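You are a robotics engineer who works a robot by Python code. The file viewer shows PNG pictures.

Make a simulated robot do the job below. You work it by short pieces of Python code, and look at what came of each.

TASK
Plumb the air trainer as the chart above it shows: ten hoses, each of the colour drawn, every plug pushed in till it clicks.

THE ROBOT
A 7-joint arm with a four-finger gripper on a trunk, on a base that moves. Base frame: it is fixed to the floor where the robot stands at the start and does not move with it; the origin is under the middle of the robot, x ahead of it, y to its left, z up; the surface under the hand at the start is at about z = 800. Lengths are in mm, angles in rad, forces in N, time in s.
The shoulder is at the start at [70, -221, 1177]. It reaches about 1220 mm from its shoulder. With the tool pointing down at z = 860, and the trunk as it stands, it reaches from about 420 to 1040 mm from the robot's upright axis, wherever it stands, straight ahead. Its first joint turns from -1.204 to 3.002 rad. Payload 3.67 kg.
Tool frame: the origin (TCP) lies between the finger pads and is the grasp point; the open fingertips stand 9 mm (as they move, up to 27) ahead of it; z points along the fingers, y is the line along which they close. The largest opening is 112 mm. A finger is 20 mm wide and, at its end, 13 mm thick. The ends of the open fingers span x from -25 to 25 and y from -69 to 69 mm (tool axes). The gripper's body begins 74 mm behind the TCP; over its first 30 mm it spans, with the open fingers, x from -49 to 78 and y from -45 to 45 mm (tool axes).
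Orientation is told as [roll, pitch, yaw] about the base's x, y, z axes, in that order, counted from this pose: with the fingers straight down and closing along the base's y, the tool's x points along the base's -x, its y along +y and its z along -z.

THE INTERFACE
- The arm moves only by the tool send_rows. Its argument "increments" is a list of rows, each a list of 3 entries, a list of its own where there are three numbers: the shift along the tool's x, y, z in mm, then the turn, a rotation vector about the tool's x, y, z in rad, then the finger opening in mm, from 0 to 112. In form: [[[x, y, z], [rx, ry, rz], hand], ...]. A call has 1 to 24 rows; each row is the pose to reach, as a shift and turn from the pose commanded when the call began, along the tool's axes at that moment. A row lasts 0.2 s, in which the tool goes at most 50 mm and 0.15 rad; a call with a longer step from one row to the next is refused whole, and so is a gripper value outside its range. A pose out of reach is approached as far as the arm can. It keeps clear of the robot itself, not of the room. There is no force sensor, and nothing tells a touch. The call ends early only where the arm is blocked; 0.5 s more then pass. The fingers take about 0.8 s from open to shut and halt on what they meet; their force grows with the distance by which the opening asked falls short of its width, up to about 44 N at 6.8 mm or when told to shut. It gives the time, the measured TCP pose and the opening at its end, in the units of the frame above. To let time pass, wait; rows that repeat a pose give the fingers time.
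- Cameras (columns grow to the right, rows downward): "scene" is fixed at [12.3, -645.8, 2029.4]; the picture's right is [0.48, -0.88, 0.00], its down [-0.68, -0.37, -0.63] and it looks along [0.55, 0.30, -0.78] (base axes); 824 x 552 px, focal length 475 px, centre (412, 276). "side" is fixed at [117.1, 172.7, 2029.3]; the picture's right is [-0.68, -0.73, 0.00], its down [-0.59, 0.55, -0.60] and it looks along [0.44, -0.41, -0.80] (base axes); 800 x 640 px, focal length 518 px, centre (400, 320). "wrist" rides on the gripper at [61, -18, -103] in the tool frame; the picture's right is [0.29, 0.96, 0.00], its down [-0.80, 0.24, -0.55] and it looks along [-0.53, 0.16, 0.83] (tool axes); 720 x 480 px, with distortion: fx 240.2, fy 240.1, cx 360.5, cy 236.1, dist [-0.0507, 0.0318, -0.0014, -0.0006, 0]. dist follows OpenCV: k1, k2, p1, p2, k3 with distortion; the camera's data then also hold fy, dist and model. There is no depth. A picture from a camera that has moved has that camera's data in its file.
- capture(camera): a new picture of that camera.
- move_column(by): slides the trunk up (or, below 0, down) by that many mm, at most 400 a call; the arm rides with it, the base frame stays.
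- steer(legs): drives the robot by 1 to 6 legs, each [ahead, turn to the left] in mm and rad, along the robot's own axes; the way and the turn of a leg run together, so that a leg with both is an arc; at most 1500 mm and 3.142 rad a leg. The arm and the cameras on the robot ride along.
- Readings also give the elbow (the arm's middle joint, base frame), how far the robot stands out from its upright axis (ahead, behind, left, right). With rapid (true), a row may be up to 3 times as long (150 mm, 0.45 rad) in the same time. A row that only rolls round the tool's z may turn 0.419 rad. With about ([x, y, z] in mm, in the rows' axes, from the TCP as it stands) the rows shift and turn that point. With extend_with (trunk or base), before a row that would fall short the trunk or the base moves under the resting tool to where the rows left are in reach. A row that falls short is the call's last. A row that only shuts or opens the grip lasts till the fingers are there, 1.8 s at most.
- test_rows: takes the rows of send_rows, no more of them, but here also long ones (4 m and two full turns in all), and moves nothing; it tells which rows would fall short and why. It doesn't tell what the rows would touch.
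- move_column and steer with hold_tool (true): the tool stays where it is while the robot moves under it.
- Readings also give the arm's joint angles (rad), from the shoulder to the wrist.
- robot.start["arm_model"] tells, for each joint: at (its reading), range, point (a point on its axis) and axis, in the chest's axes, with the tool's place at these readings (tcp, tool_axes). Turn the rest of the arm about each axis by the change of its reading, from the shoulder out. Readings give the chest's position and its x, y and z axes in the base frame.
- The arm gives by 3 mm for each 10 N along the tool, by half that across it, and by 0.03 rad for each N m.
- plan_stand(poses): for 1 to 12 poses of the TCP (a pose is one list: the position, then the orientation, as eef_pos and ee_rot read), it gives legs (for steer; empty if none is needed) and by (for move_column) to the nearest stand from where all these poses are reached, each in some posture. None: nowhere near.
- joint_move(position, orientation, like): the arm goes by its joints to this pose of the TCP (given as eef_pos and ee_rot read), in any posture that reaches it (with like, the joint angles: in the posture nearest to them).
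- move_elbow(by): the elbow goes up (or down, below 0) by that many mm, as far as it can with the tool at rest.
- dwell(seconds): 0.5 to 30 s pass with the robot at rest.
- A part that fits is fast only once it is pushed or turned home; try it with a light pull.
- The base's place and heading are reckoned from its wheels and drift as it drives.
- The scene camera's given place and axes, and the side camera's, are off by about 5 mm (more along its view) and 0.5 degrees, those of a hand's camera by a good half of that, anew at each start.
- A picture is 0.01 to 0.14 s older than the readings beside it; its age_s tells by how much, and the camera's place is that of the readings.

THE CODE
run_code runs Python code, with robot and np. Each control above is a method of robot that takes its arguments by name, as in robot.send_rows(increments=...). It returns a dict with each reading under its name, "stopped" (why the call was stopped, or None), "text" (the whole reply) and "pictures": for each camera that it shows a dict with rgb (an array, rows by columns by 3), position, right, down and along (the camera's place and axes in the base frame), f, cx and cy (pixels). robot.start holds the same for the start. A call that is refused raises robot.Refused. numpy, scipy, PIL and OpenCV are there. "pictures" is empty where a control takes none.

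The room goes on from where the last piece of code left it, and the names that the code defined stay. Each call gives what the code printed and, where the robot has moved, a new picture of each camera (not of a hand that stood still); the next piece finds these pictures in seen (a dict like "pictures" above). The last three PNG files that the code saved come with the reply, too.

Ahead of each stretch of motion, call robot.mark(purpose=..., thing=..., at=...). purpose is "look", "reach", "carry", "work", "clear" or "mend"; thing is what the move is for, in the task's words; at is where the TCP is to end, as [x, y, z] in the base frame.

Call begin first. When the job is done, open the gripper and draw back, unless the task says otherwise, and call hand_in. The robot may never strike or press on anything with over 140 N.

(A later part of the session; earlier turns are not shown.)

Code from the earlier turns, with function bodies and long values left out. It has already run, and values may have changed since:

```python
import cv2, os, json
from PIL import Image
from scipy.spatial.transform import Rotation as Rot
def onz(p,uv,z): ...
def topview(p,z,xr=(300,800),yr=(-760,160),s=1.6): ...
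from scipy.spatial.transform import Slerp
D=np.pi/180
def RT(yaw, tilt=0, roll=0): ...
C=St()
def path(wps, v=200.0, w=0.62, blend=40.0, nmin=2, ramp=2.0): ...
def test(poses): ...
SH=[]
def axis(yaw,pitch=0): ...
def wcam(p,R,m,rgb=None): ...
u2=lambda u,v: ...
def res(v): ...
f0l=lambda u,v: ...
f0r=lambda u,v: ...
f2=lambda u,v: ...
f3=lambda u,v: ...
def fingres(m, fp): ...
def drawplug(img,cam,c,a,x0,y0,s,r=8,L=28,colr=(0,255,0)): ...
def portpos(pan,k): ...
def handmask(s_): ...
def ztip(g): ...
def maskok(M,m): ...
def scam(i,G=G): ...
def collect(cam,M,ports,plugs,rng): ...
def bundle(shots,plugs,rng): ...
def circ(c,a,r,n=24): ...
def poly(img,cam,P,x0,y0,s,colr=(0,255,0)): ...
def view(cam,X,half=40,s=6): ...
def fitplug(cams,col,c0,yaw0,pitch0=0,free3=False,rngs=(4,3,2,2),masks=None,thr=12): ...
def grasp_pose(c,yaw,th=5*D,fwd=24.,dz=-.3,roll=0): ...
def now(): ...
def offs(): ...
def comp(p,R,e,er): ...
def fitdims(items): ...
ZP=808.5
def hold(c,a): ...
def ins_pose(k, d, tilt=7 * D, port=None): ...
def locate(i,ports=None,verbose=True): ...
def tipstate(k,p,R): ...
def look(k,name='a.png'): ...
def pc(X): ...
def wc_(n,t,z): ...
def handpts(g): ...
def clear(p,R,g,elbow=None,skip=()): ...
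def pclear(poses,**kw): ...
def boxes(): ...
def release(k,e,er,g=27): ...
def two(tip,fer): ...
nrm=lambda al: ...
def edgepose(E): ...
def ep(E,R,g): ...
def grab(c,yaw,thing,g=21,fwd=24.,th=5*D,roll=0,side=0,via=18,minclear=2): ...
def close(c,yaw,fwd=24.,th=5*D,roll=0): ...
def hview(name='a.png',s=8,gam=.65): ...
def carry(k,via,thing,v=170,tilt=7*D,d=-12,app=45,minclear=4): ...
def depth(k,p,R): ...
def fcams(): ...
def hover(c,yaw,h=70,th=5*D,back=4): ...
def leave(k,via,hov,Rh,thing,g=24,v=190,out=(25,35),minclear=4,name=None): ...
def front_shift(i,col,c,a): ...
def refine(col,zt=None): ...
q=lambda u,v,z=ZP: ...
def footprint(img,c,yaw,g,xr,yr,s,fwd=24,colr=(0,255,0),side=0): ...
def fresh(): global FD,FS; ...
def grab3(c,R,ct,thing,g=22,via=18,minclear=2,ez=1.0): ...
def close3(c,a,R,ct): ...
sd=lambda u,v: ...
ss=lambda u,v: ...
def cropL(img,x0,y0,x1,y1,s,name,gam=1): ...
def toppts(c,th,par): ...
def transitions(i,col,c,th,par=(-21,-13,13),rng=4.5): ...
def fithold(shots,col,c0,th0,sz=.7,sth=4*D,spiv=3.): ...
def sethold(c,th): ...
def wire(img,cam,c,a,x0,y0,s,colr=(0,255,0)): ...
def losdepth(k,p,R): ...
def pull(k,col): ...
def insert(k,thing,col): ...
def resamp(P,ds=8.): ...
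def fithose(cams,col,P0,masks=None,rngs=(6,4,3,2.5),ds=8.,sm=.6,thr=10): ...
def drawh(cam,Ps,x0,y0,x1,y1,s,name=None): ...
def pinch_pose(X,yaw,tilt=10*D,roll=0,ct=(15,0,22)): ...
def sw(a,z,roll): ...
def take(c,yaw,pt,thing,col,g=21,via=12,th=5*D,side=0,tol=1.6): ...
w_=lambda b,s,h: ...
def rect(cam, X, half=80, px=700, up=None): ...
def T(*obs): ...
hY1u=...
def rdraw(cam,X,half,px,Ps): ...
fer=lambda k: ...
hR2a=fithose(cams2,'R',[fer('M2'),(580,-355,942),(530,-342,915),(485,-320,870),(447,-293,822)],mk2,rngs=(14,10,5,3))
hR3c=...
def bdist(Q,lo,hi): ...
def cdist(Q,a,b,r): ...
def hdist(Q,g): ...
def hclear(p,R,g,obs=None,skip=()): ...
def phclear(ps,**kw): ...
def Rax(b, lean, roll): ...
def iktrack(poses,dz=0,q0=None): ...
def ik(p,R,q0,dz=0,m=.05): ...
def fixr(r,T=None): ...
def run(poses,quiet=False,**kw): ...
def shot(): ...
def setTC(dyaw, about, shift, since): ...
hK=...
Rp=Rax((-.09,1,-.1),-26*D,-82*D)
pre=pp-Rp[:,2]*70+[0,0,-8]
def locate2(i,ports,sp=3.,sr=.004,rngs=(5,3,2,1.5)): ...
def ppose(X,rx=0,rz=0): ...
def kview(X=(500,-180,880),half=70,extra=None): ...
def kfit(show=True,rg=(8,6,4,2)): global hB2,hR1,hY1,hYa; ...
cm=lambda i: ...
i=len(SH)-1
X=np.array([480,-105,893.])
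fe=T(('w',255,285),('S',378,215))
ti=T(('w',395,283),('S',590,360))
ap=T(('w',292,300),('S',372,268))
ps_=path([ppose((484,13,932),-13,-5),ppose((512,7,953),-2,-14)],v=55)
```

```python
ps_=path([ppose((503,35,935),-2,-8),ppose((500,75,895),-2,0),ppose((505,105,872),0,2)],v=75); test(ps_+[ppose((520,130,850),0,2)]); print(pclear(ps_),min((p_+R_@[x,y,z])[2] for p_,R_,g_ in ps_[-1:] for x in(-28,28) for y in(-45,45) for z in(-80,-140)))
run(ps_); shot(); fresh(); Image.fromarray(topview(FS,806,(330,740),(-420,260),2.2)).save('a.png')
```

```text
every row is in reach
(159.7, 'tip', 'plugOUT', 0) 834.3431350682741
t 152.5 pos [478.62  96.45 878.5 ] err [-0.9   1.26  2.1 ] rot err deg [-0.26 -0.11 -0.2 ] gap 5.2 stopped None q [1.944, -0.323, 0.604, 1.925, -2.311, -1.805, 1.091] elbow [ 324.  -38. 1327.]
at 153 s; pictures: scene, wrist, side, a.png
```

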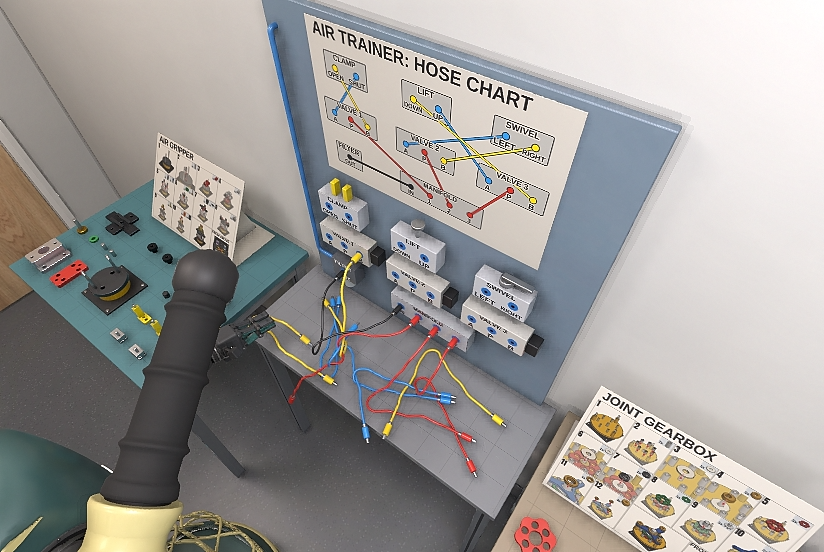

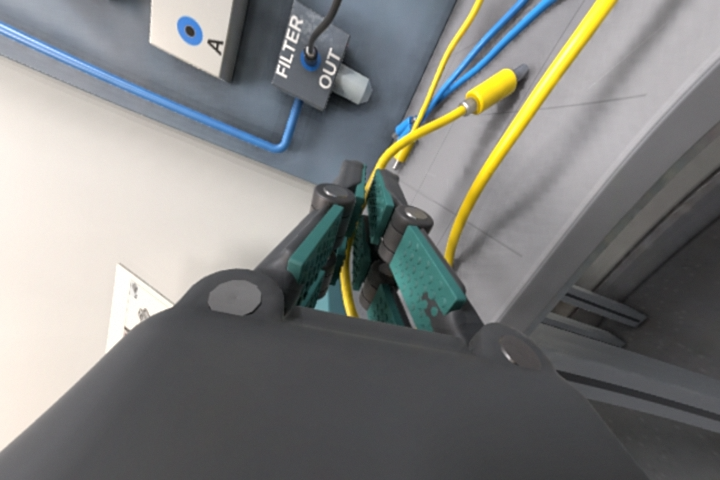

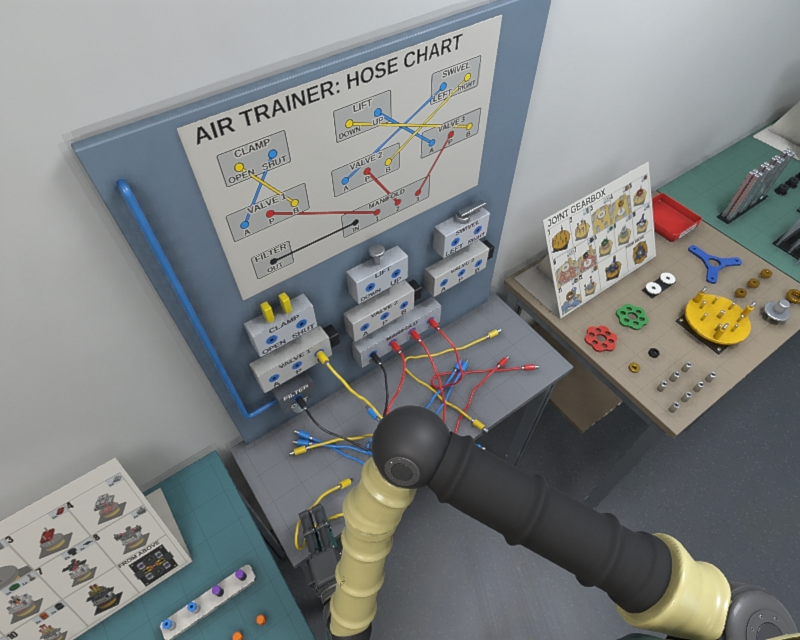

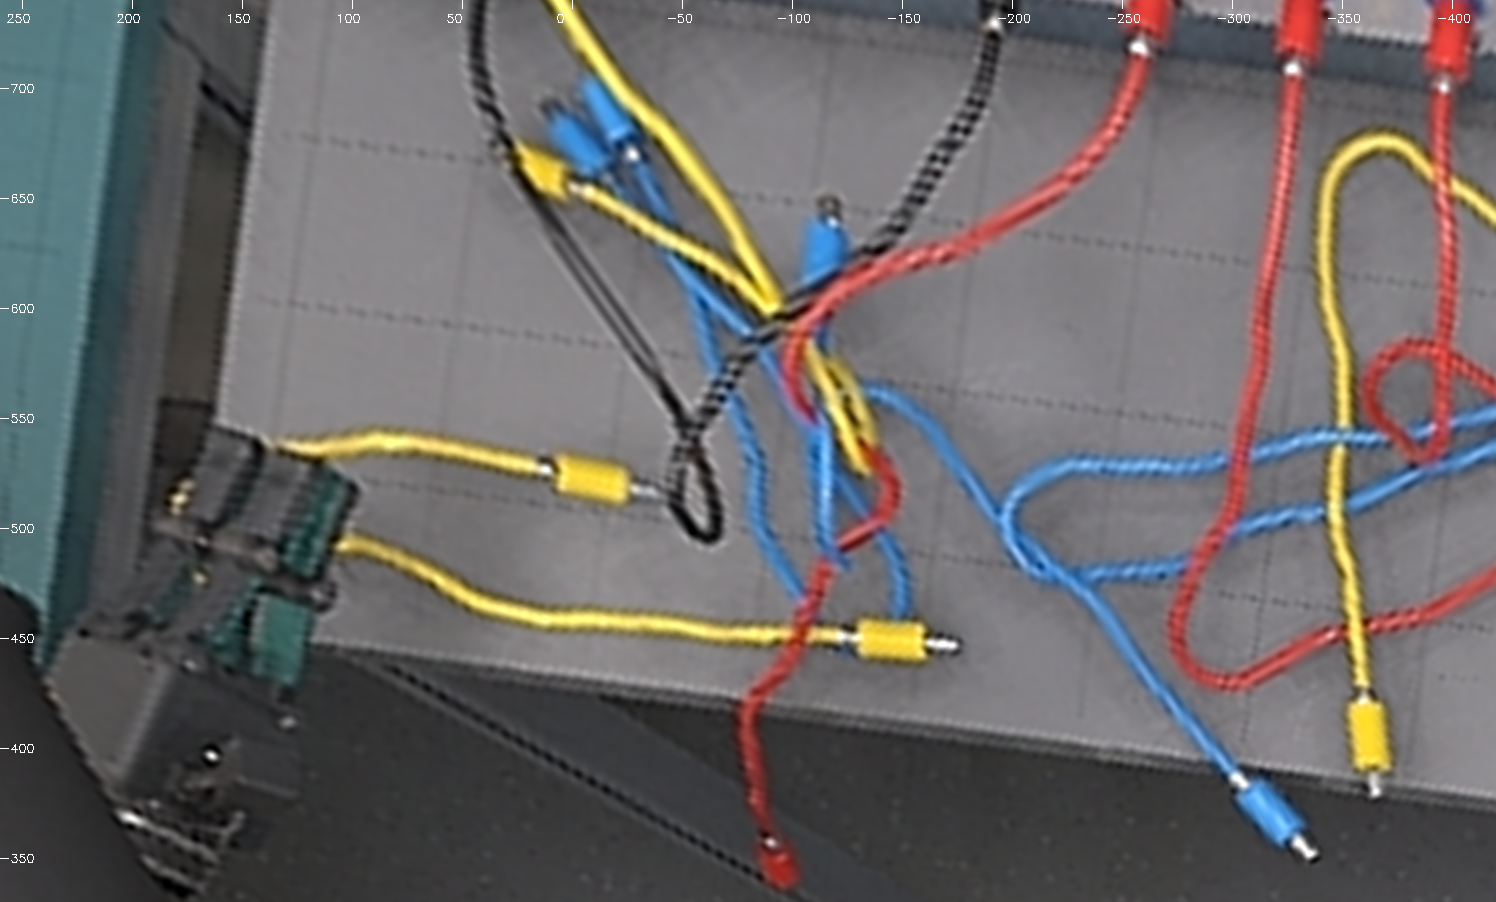

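```python
p1,R1,_=ppose((500,116,834),3,2); pre2=pre+[-14,8,4]
robot.mark(purpose='carry',thing='yellow hose, laid aside',at=p1.tolist())
run(path([(p1,R1,3)],v=70),quiet=True)
robot.mark(purpose='clear',thing='yellow hose',at=(p1-R1[:,2]*60+[0,0,15]).tolist())
run([(p1+[0,0,2],R1,18)],quiet=True)
ps_=path([(p1-R1[:,2]*32+[0,0,4],R1,20),(p1-R1[:,2]*75+[0,-30,40],R1,20),(pre2,Rp,22)],v=150,blend=25); print(phclear(ps_,obs=dict(K=hK)))
robot.mark(purpose='reach',thing='blue hose in the knot',at=pre2.tolist())
run(ps_); shot(); fresh(); kview((520,-140,890),95)
```

```text
(30.8, 'tip', 'K', 11)
t 158.1 pos [ 383.92 -102.73  891.3 ] err [-3.48  2.5   1.31] rot err deg [0.11 0.07 0.16] gap 22.1 stopped None q [2.004, -0.209, 0.398, 2.337, -2.365, -1.911, 1.442] elbow [ 333. -100. 1359.]
at 158 s; pictures: scene, wrist, side, a.png
```

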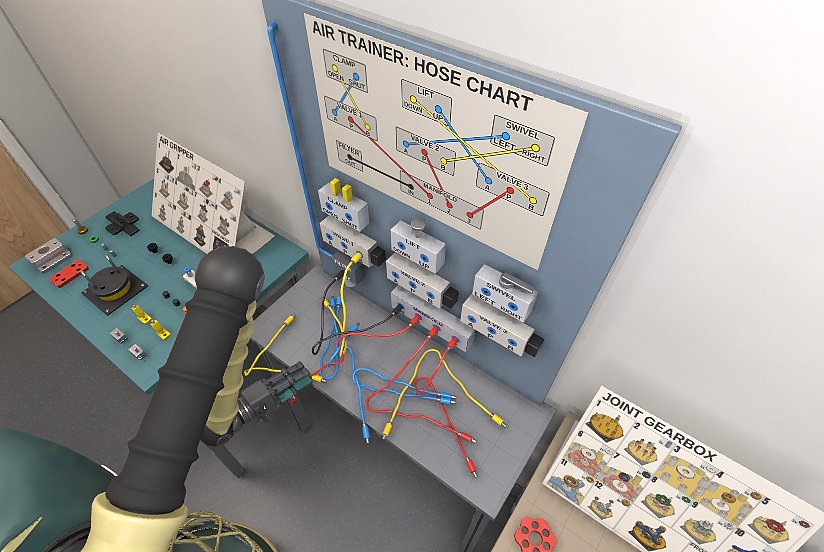

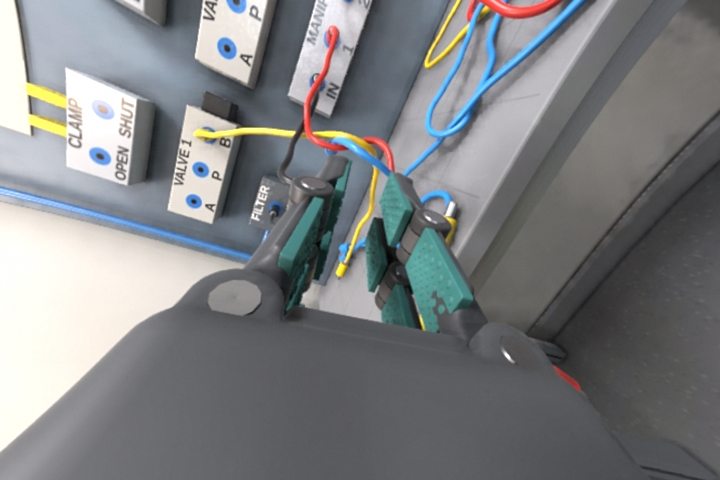

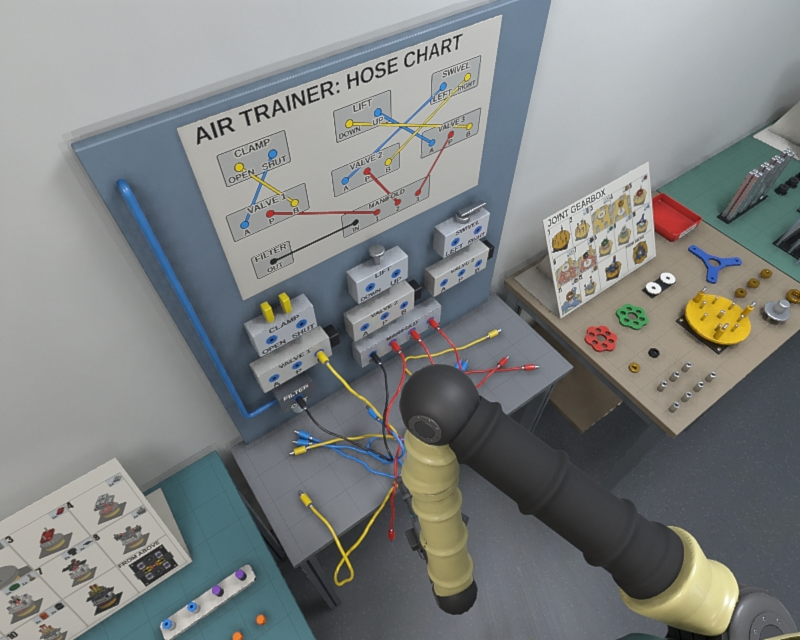

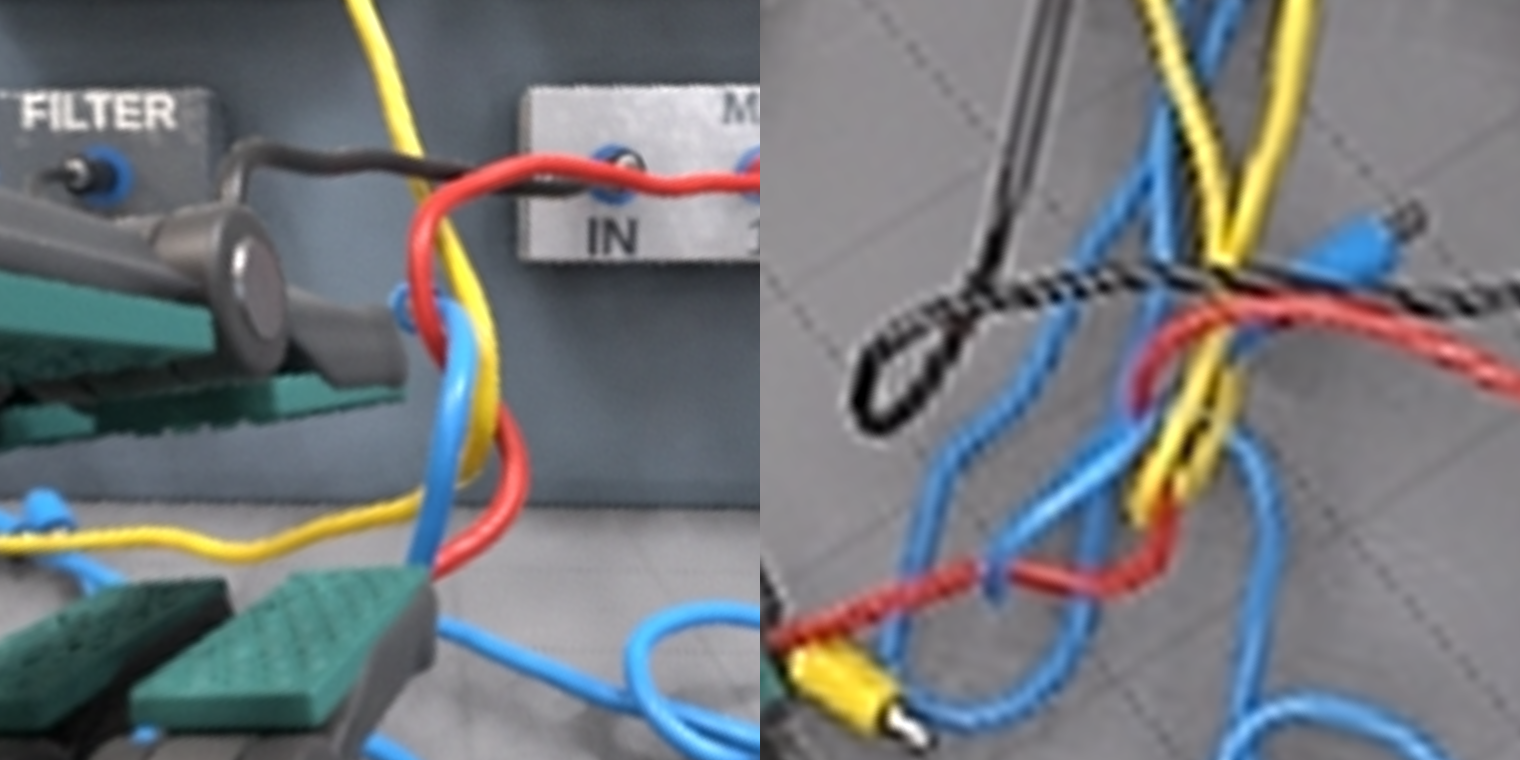

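```python
i=len(SH)-1; locate2(i,['OPEN','SHUT','1A','1P','2A'],sp=2,sr=.003); cam=scam(i)
X=np.array([520,-140,890.]); V={'w':rect(cam,X,95,760),'S':rect(FS,X,95,760),'D':rect(FD,X,95,760)}; cm=lambda j: FS if j=='S' else FD if j=='D' else scam(len(SH)-1)
def epi(A,uvs,B):
    # draw the rays of picks in view A into view B
    img=V[B][0].copy(); ca=cm(A)
    for n,(u,v) in enumerate(uvs):
        px=V[A][1](u,v); P=np.array([onz(ca,px,z) for z in(800,850,900,950)]); q_=V[B][2](P)
        cv2.polylines(img,[np.round(q_).astype(np.int32)],False,(0,255,0),1); [cv2.circle(img,(int(a_[0]),int(a_[1])),3,(255,255,255),-1) for a_ in q_]; cv2.putText(img,str(n),(int(q_[1][0])+5,int(q_[1][1])),0,.6,(255,255,255),2)
    return img
pk=[(648,215),(600,252),(380,440),(300,495),(235,560),(380,380),(440,320),(385,510),(400,570)]
Image.fromarray(np.hstack([epi('S',pk,'w'),epi('S',pk,'D')])).save('a.png')
Image.fromarray(topview(FD,806,(300,740),(-320,300),2.2)).save('b.png')
```

```text
locate [-0.02 -1.97 -1.67] [ 0.03 -0.02 -0.05] bias -0.14 [('OPEN', 28), ('SHUT', 17), ('1A', 28), ('1P', 28), ('2A', 28)] rms 0.19
at 158 s; pictures: a.png, b.png
```

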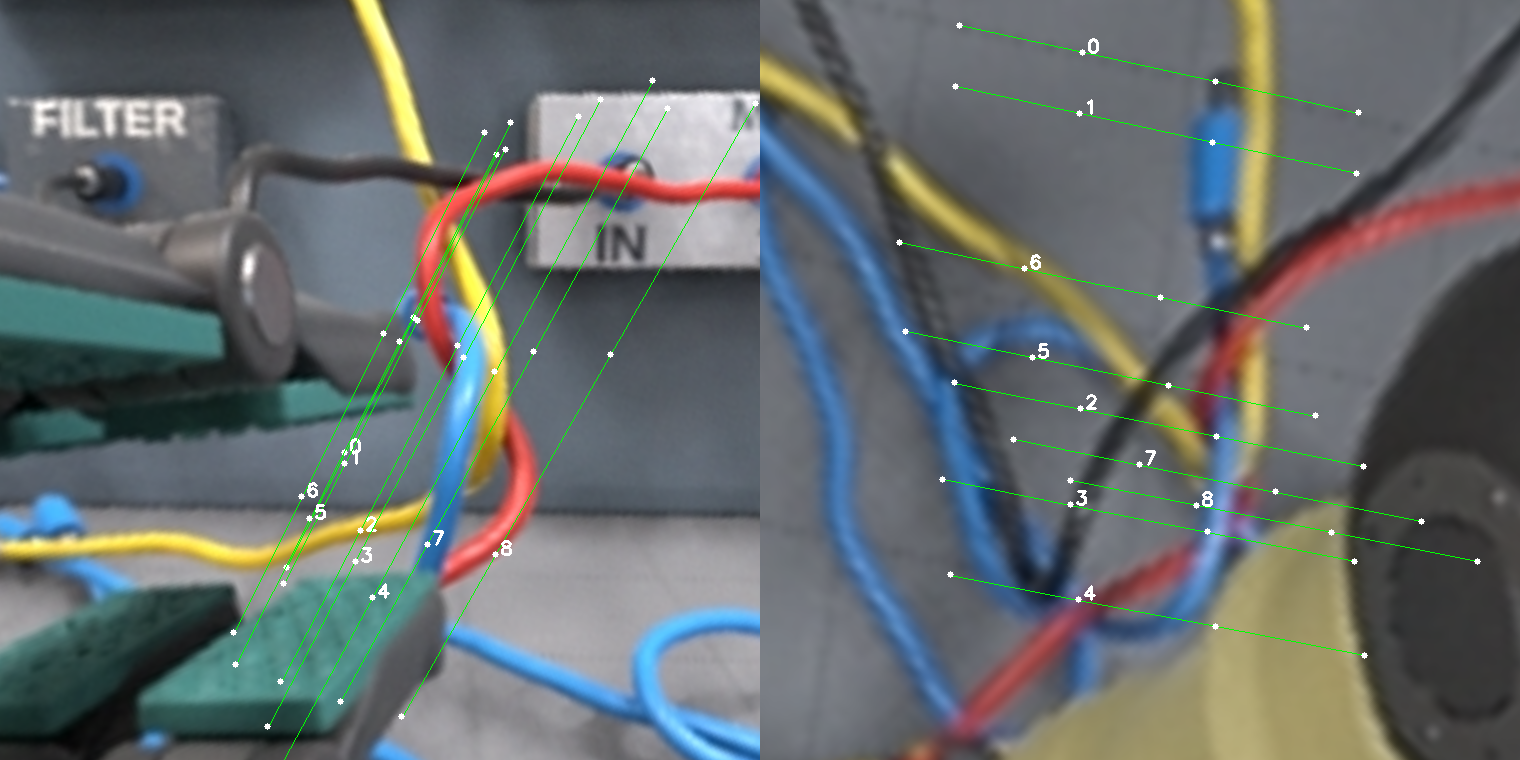

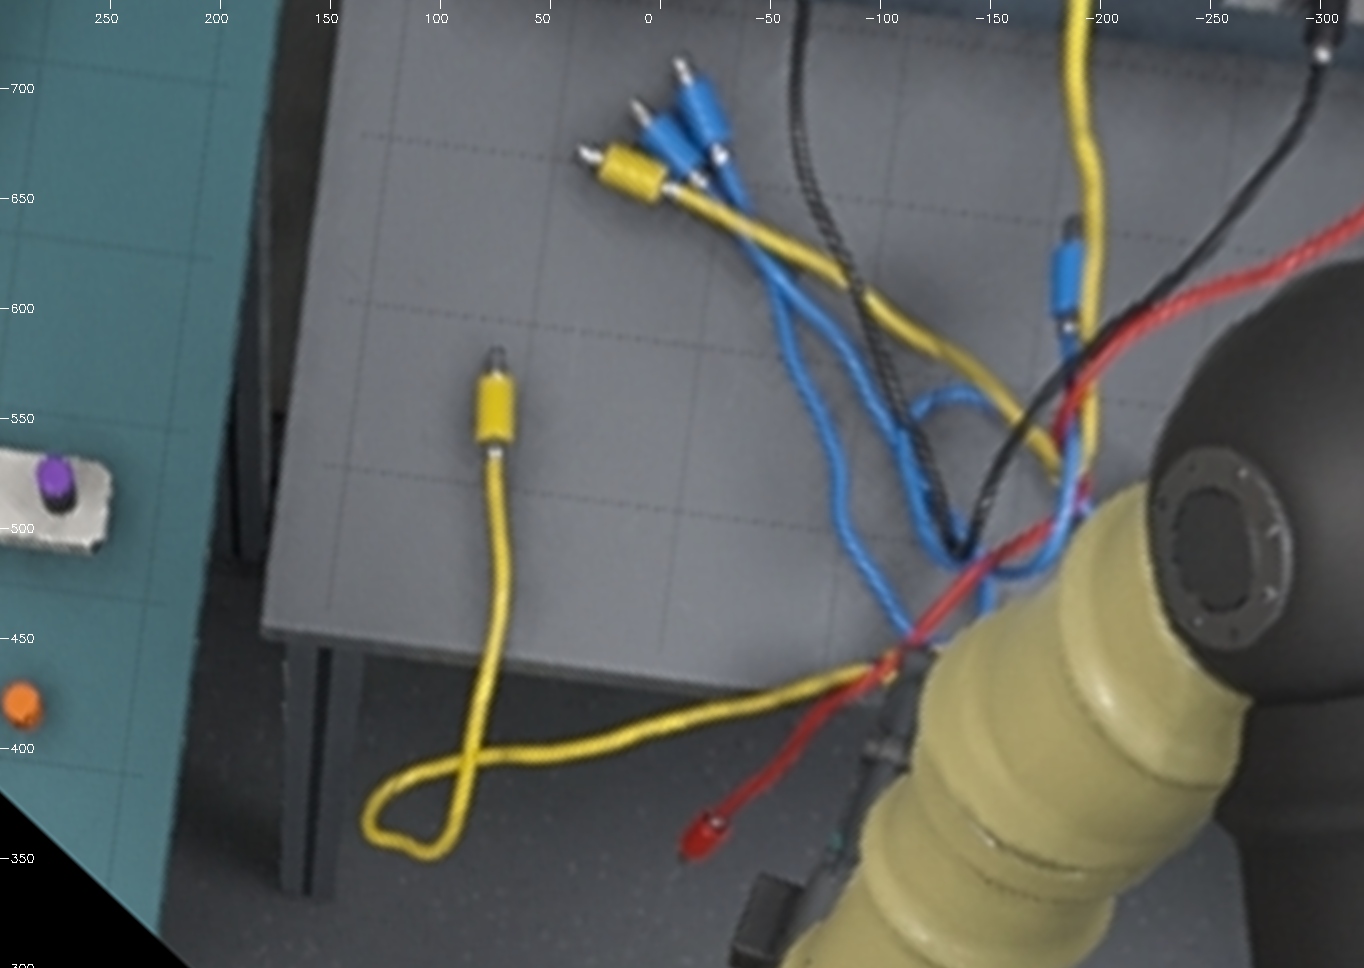

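```python
c,yaw,pt=fitplug([FS,FD],'Y',np.array([555,75,ZP]),0.,free3=True)
hov,Rh=hover(np.r_[c[:2],ZP],yaw,h=60); sl=Slerp([0,1],Rot.from_matrix([C.R,Rh])); print(Rot.from_matrix(C.R.T@Rh).magnitude()/D)
ps_=path([(np.array([392,-20,915.]),sl(.25).as_matrix(),22),(np.array([465,60,925.]),sl(.75).as_matrix(),22),(hov,Rh,22)],v=170,w=.66); print(len(ps_),phclear(ps_,obs=dict(K=hK)),pclear(ps_)); test(ps_)
robot.mark(purpose='mend',thing='yellow hose overhanging the bench',at=hov.tolist())
run(ps_); shot(); fresh(); cam=scam(len(SH)-1)
c,yaw,pt=fitplug([cam,FS],'Y',c,yaw,pt,free3=True,masks=[handmask(SH[-1]),None])
img,w=view(cam,c,50,8); i2=img.copy(); wire(img,cam,c,axis(yaw,pt),*w); Image.fromarray(np.hstack([img,i2])).save('a.png')
```

```text
plug [553.91  75.05 807.54] yaw -3.1 pitch 19.3 n [26, 26] rms 0.26
109.42762104576782
16 (32.1, 'tip', 'K', 0) (142.3, 'body', 'plugOUT', 15)
every row is in reach
t 162.4 pos [522.92  73.02 890.1 ] err [-0.94 -0.63  0.56] rot err deg [-0.29 -0.14 -0.17] gap 22.1 stopped None q [1.792, 0.314, 1.157, 1.71, -1.494, -1.194, 1.41] elbow [ 357. -350. 1274.]
plug [553.25  75.89 805.35] yaw -4.9 pitch 20.4 n [17, 26] rms 0.49
at 162 s; pictures: scene, wrist, side, a.png
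```

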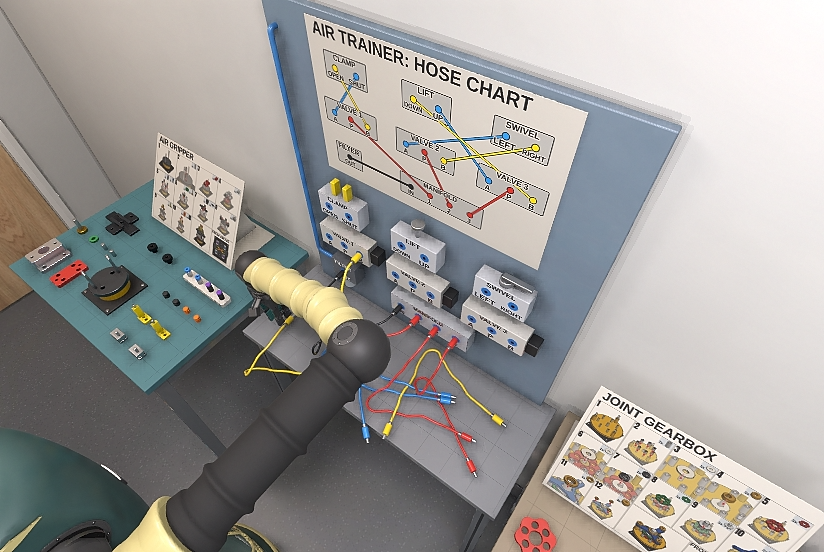

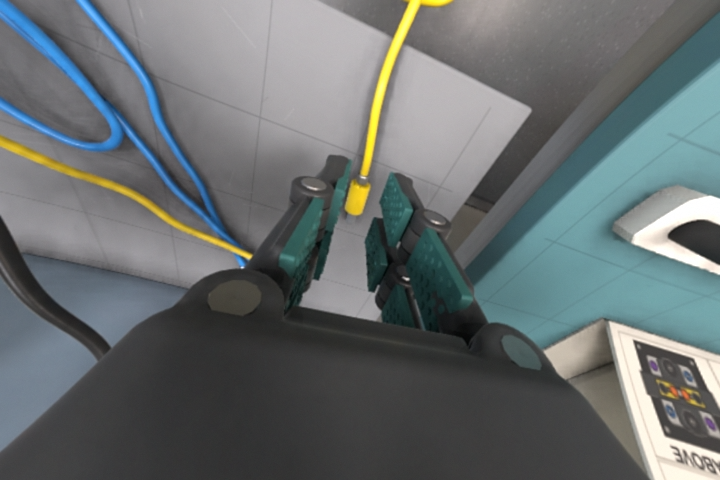

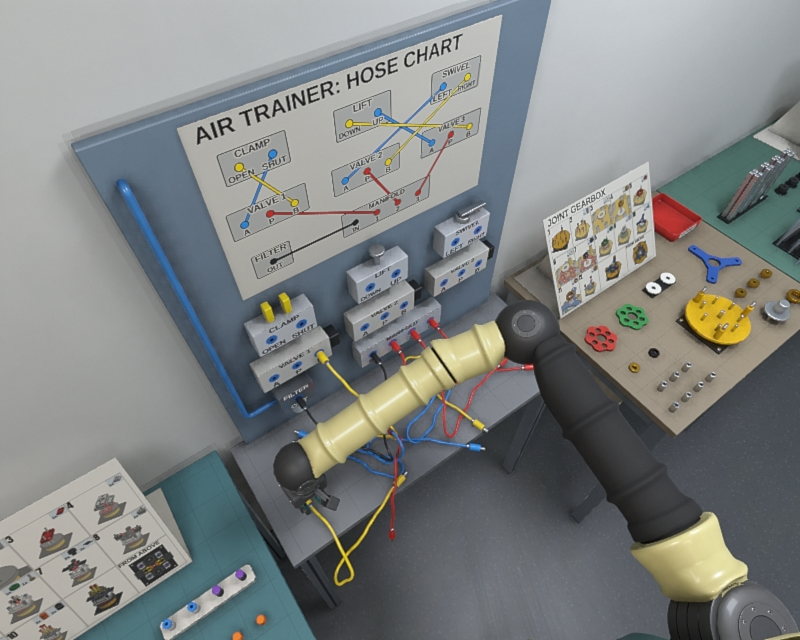

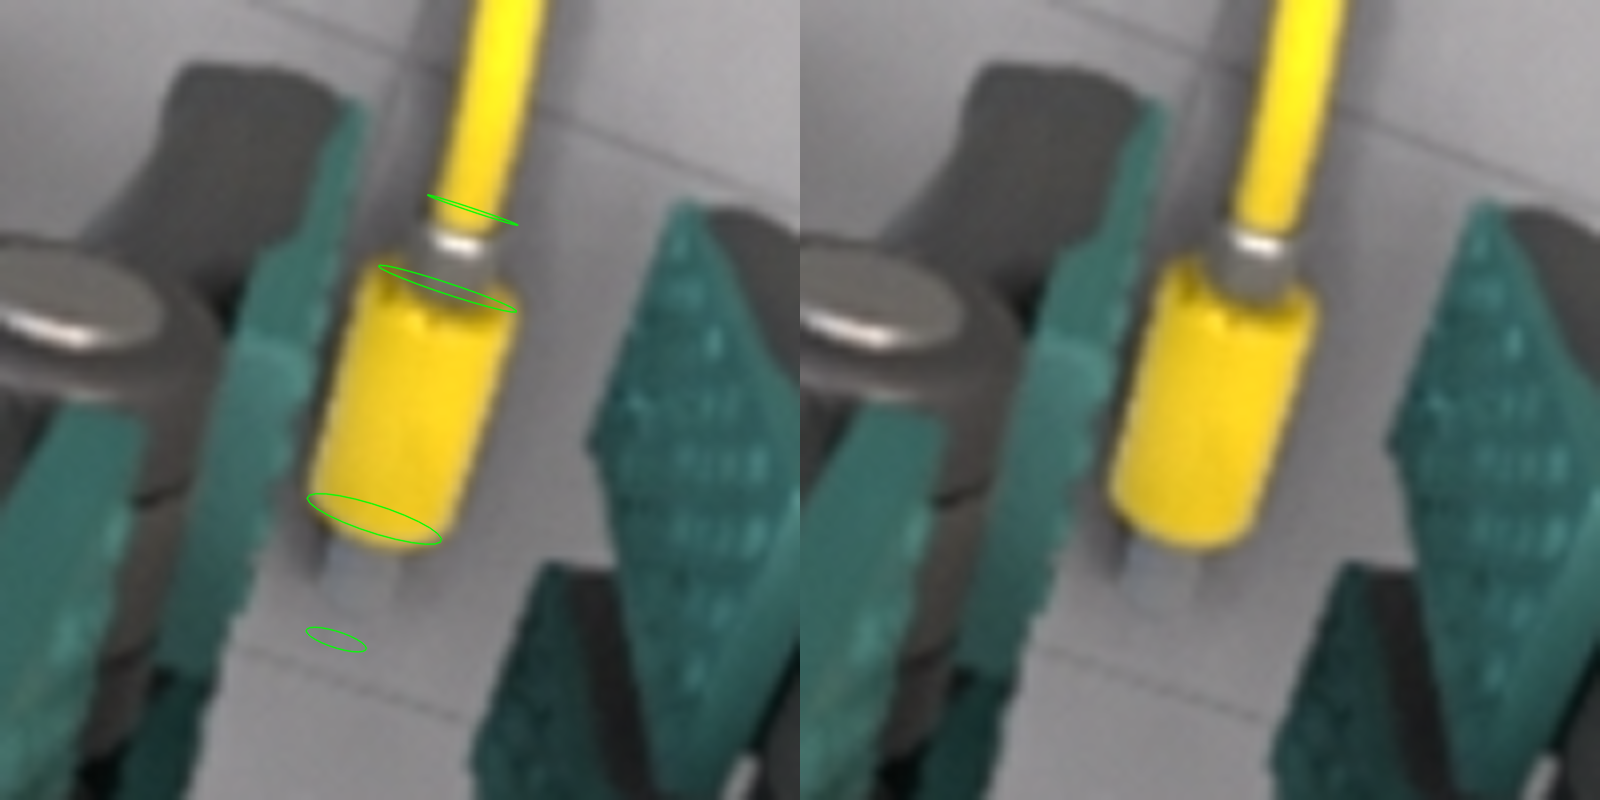

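```python
c,yaw,pt=fitplug([cam],'Y',np.r_[c[:2],809.8],yaw,-6*D,masks=[handmask(SH[-1])])
gp,gR=grasp_pose(c,yaw); e,er=offs(); p1,R1=comp(gp+[0,0,.8],gR,np.r_[e[:2]*.5,1.],er*.5)
robot.mark(purpose='mend',thing='yellow hose overhanging the bench',at=gp.tolist())
run(path([(p1+[0,0,18],R1,22),(p1,R1,22)],v=90,blend=10)+[(p1,R1,18),(p1,R1,6)]); shot(); hold(c,axis(yaw,pt)); assert 14<C.last['finger_gap']<17
tg=np.array([668,100,ZP+1]); gp2,gR2=grasp_pose(tg,5*D); gp2=gp2+[0,0,2]
ps_=path([(p1+[20,4,22],R1,6),(gp2+[-25,-4,20],gR2,6),(gp2,gR2,6)],v=110,blend=20); print(pclear(ps_),phclear(ps_,obs=dict(K=hK)))
robot.mark(purpose='mend',thing='yellow hose onto the bench',at=gp2.tolist())
run(ps_); shot(); fresh(); Image.fromarray(topview(FD,806,(300,740),(-320,300),2.2)).save('b.png')
```

```text
plug [550.38  75.36 809.8 ] yaw -1.3 pitch -6.0 n [17] rms 0.11
t 164.6 pos [523.    76.12 830.4 ] err [-1.42  0.3   1.06] rot err deg [-0.08  0.12 -0.31] gap 15.7 stopped None q [1.726, 0.298, 1.119, 1.688, -1.55, -1.134, 1.393] elbow [ 361. -344. 1243.]
held [-25.67   0.    22.3 ] 10.860418274571929
(56.3, 'bulge', 'pipeh', 7) (78.6, 'body', 'K', 3)
t 166.7 pos [641.62  98.2  832.1 ] err [-0.63  0.45  0.56] rot err deg [ 0.29 -0.07 -0.22] gap 15.7 stopped None q [1.656, 0.192, 1.173, 1.325, -1.466, -1.173, 1.028] elbow [ 377. -288. 1212.]
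at 167 s; pictures: scene, wrist, side, b.png
```

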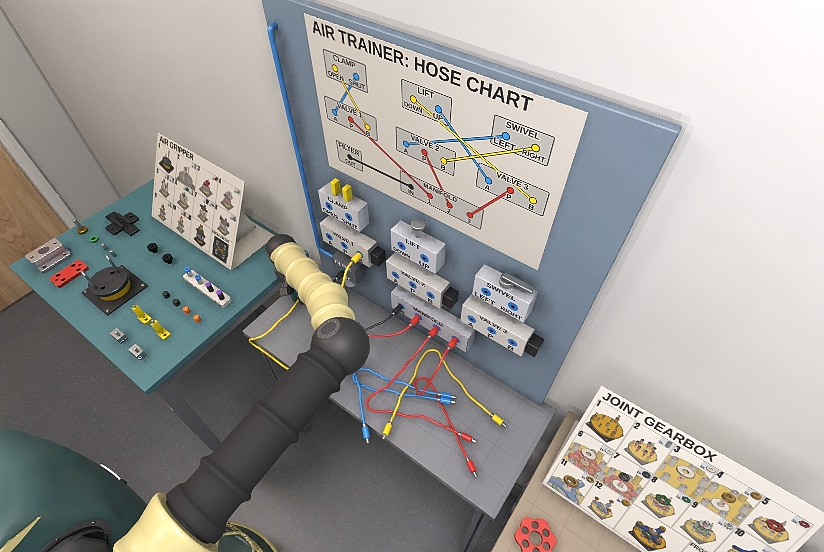

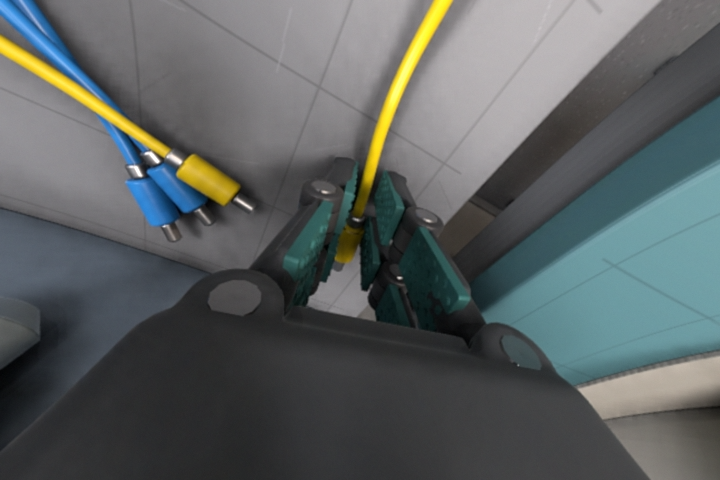

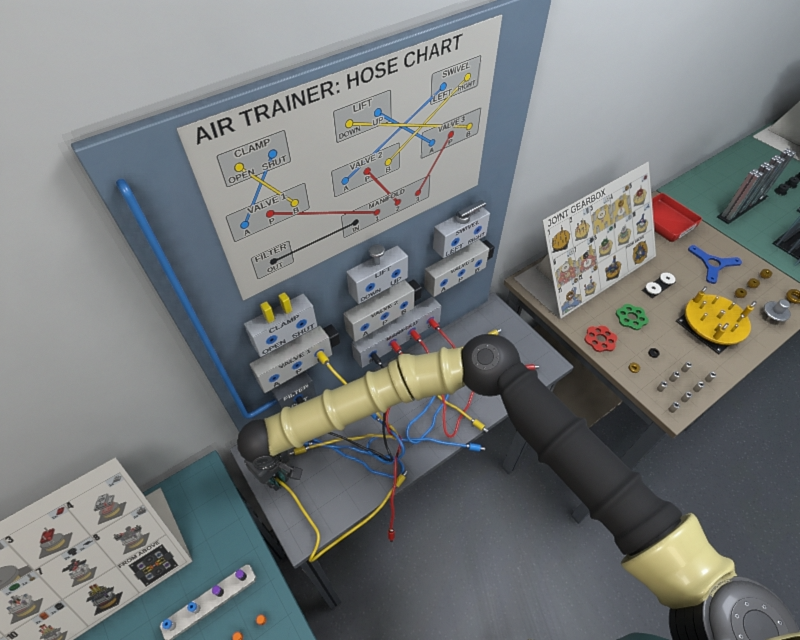

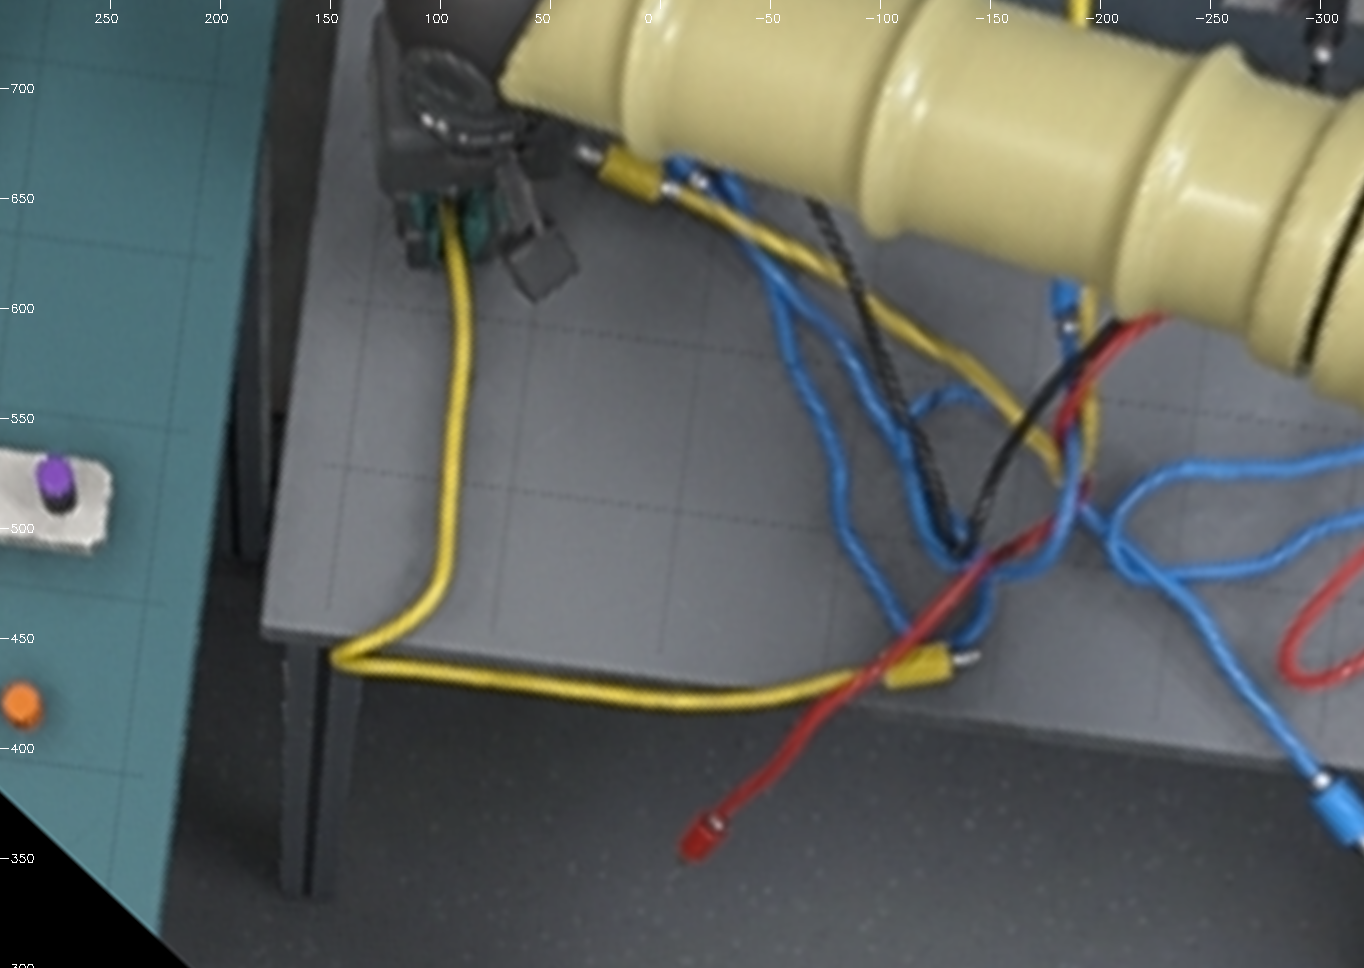

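```python
tg=np.array([703,112,ZP+1]); gp2,gR2=grasp_pose(tg,3*D); gp2=gp2+[0,0,2]
ps_=path([(np.array([635,104,900.]),gR2,6),(np.array([672,112,925.]),gR2,6),(gp2+[4,0,45],gR2,6),(gp2,gR2,6)],v=120,blend=25); print(pclear(ps_),phclear(ps_,obs=dict(K=hK))); assert pclear(ps_)[0]>8
robot.mark(purpose='mend',thing='yellow hose onto the bench',at=gp2.tolist())
run(ps_); shot(); fresh(); Image.fromarray(topview(FD,806,(300,740),(-320,300),2.2)).save('b.png')
```

```text
(24.8, 'bulge', 'pipev', 8) (85.2, 'body', 'K', 0)
t 169.5 pos [673.36 111.73 836.1 ] err [-3.83  1.08  4.56] rot err deg [-0.    0.02 -0.19] gap 15.7 stopped None q [1.648, 0.134, 1.18, 1.196, -1.429, -1.199, 0.986] elbow [ 384. -256. 1200.]
at 170 s; pictures: scene, wrist, side, b.png
```

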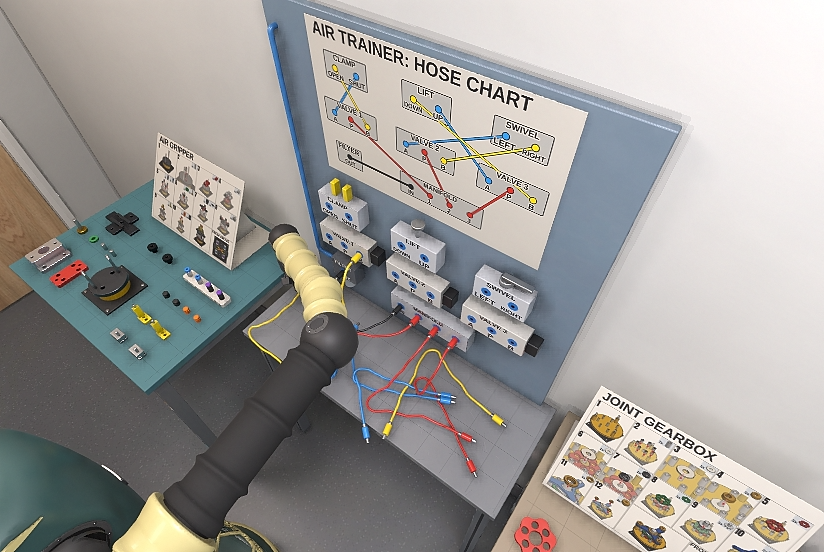

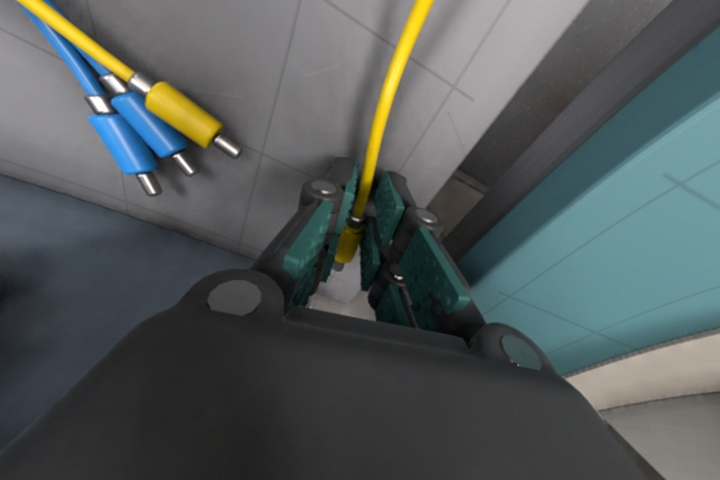

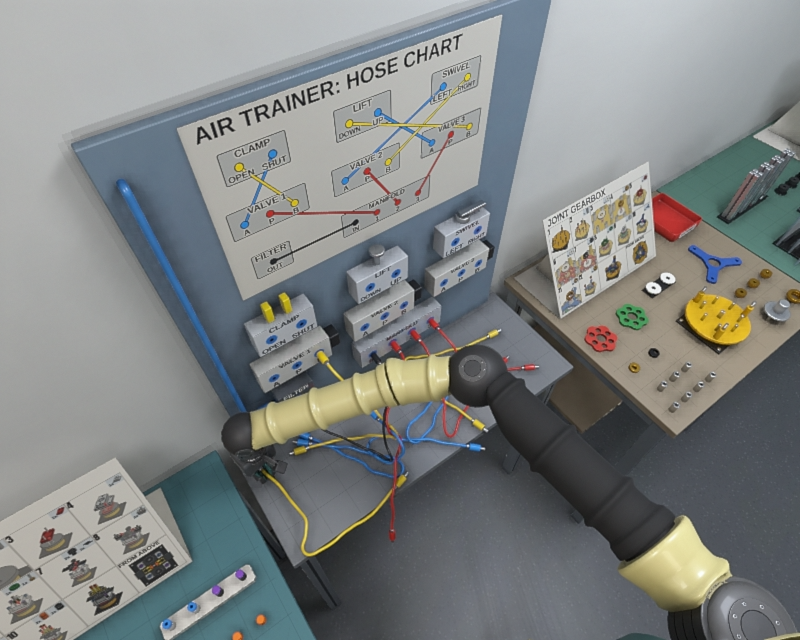

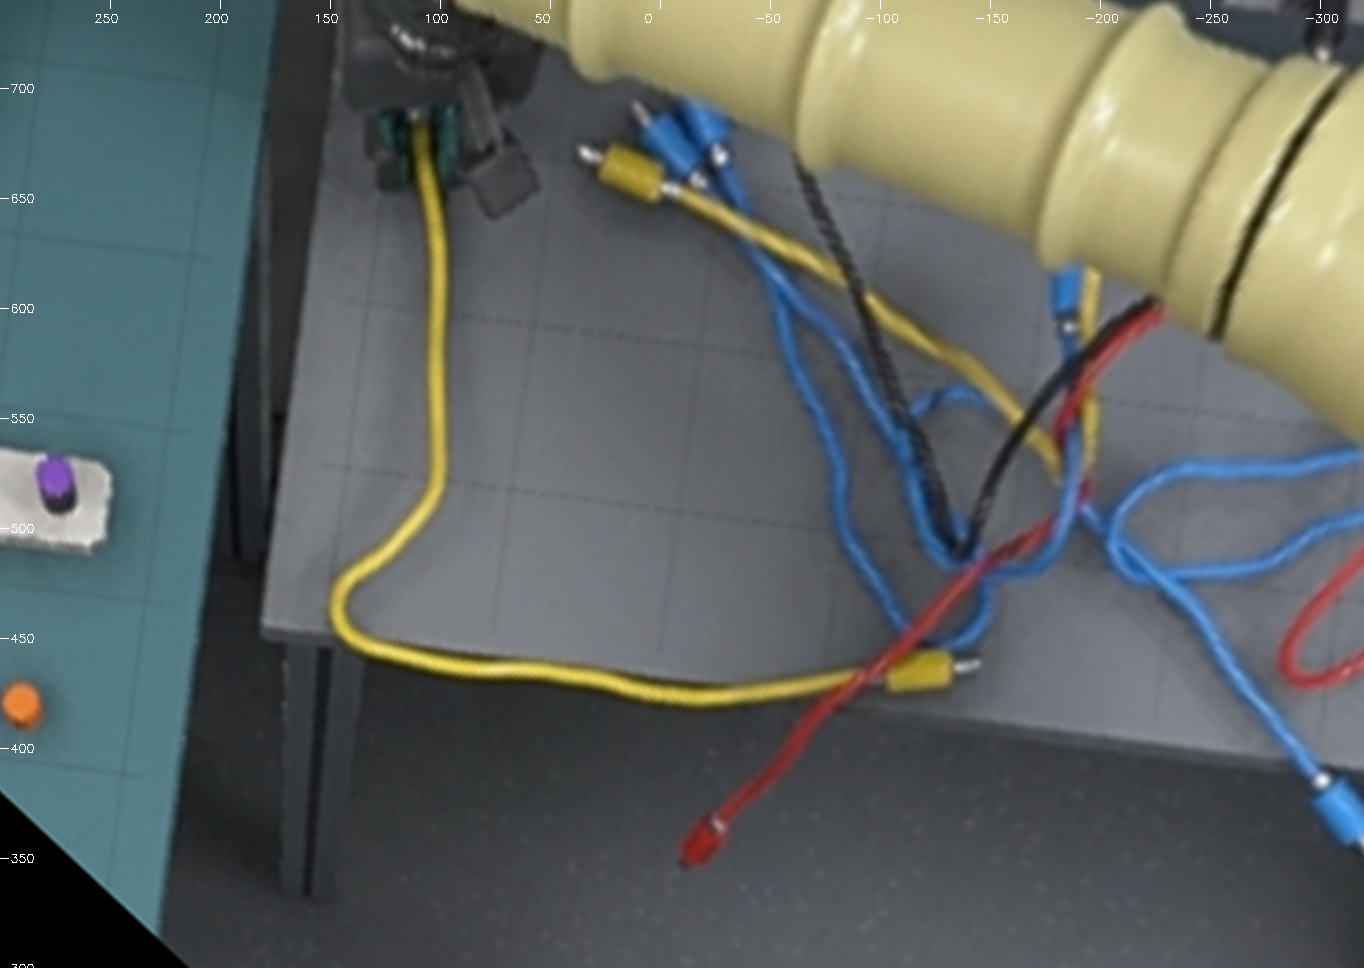

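```python
cB3a=fitplug([FS,FD],'B',np.array([565,-455,811.]),-68*D,-8*D,rngs=(2,2)); cB3b=fitplug([FS,FD],'B',np.array([551,-462,811.]),-68*D,-8*D,rngs=(2,2))
pa,Ra=C.p.copy(),C.R.copy(); XA=(cB3a[0]+cB3b[0])/2; pA,RA=pinch_pose(XA,-68*D,-28*D,0,(-18,0,22)); hov=pA-RA[:,2]*70
robot.mark(purpose='clear',thing='yellow hose',at=(pa+[-20,0,60]).tolist())
run([(pa+[0,0,-2],Ra,18),(pa+[0,0,-2],Ra,24)],quiet=True)
ps_=path([(pa+[-18,0,70],Ra,24),(np.array([520,60,1010.]),RT(-10*D,3*D),28),(np.array([455,-170,1035.]),RT(-30*D,-5*D),34),(np.array([490,-440,1020.]),RT(-58*D,-20*D),40),(hov+[-8,-22,25],RA,42),(hov,RA,42)],v=230,blend=45)
OB={'K':hK,'R2a':hR2a,'R3c':hR3c,'Y1u':hY1u}; print(len(ps_),pclear(ps_),phclear(ps_),hclear(pA,RA,42)); test(ps_)
robot.mark(purpose='reach',thing='blue plugs in the red bend',at=pA.tolist())
run(ps_); shot(); fresh(); Image.fromarray(topview(FD,806,(300,740),(-700,200),1.9)).save('b.png')
```

```text
plug [ 560.79 -455.4   811.  ] yaw -67.1 pitch -8.0 n [22, 0] rms 0.44
plug [ 547.71 -460.61  811.  ] yaw -65.3 pitch -8.0 n [25, 0] rms 0.32
22 (-20.1, 'ball', 'valve', 21) (20.5, 'tip', 'R3c', 19) (22.0, 'tip', 'R3c')
every row is in reach
t 175.1 pos [ 553.59 -494.56  923.2 ] err [-10.89 -11.24  22.52] rot err deg [0.14 0.   0.59] gap 41.6 stopped stopped in row 22: the arm was blocked; the commanded pose is now the measured one q [1.806, 1.077, 1.096, 1.361, -0.915, -1.438, 1.319] elbow [ 129. -664. 1224.]
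time: 175.1
eef_pos: [552.3, -498.2, 923.2]
ee_rot: [0.001, 0.491, -1.18]
finger_gap: 41.6
joint angles: [1.806, 1.077, 1.096, 1.361, -0.915, -1.438, 1.319]
elbow: [126.9, -666.2, 1223.5]
joints allow a turn about the tool's z of: [1.745, -4.363]
trunk travel left (down, up): [-623.0, 217.0]
robot x, y, heading: [-208.9, -2.2, -0.008]
stands out: [855.0, 280.0, 300.0, 750.0]
chest position: [-208.1, 0.3, 1175.0]
chest axes: [[1.0, -0.0061, 0.0004], [0.0061, 1.0, 0.0007], [-0.0004, -0.0007, 1.0]]
stopped in row 22: the arm was blocked; the commanded pose is now the measured one
Traceback (most recent call last):
  File "code117", line 8, in <module>
    run(ps_); shot(); fresh(); Image.fromarray(topview(FD,806,(300,740),(-700,200),1.9)).save('b.png')
    ~~~^^^^^
  File "code94", line 22, in run
    print(r['text']); raise RuntimeError('stopped')
                      ^^^^^^^^^^^^^^^^^^^^^^^^^^^^^
RuntimeError: stopped
at 175 s; pictures: scene, wrist, side
```

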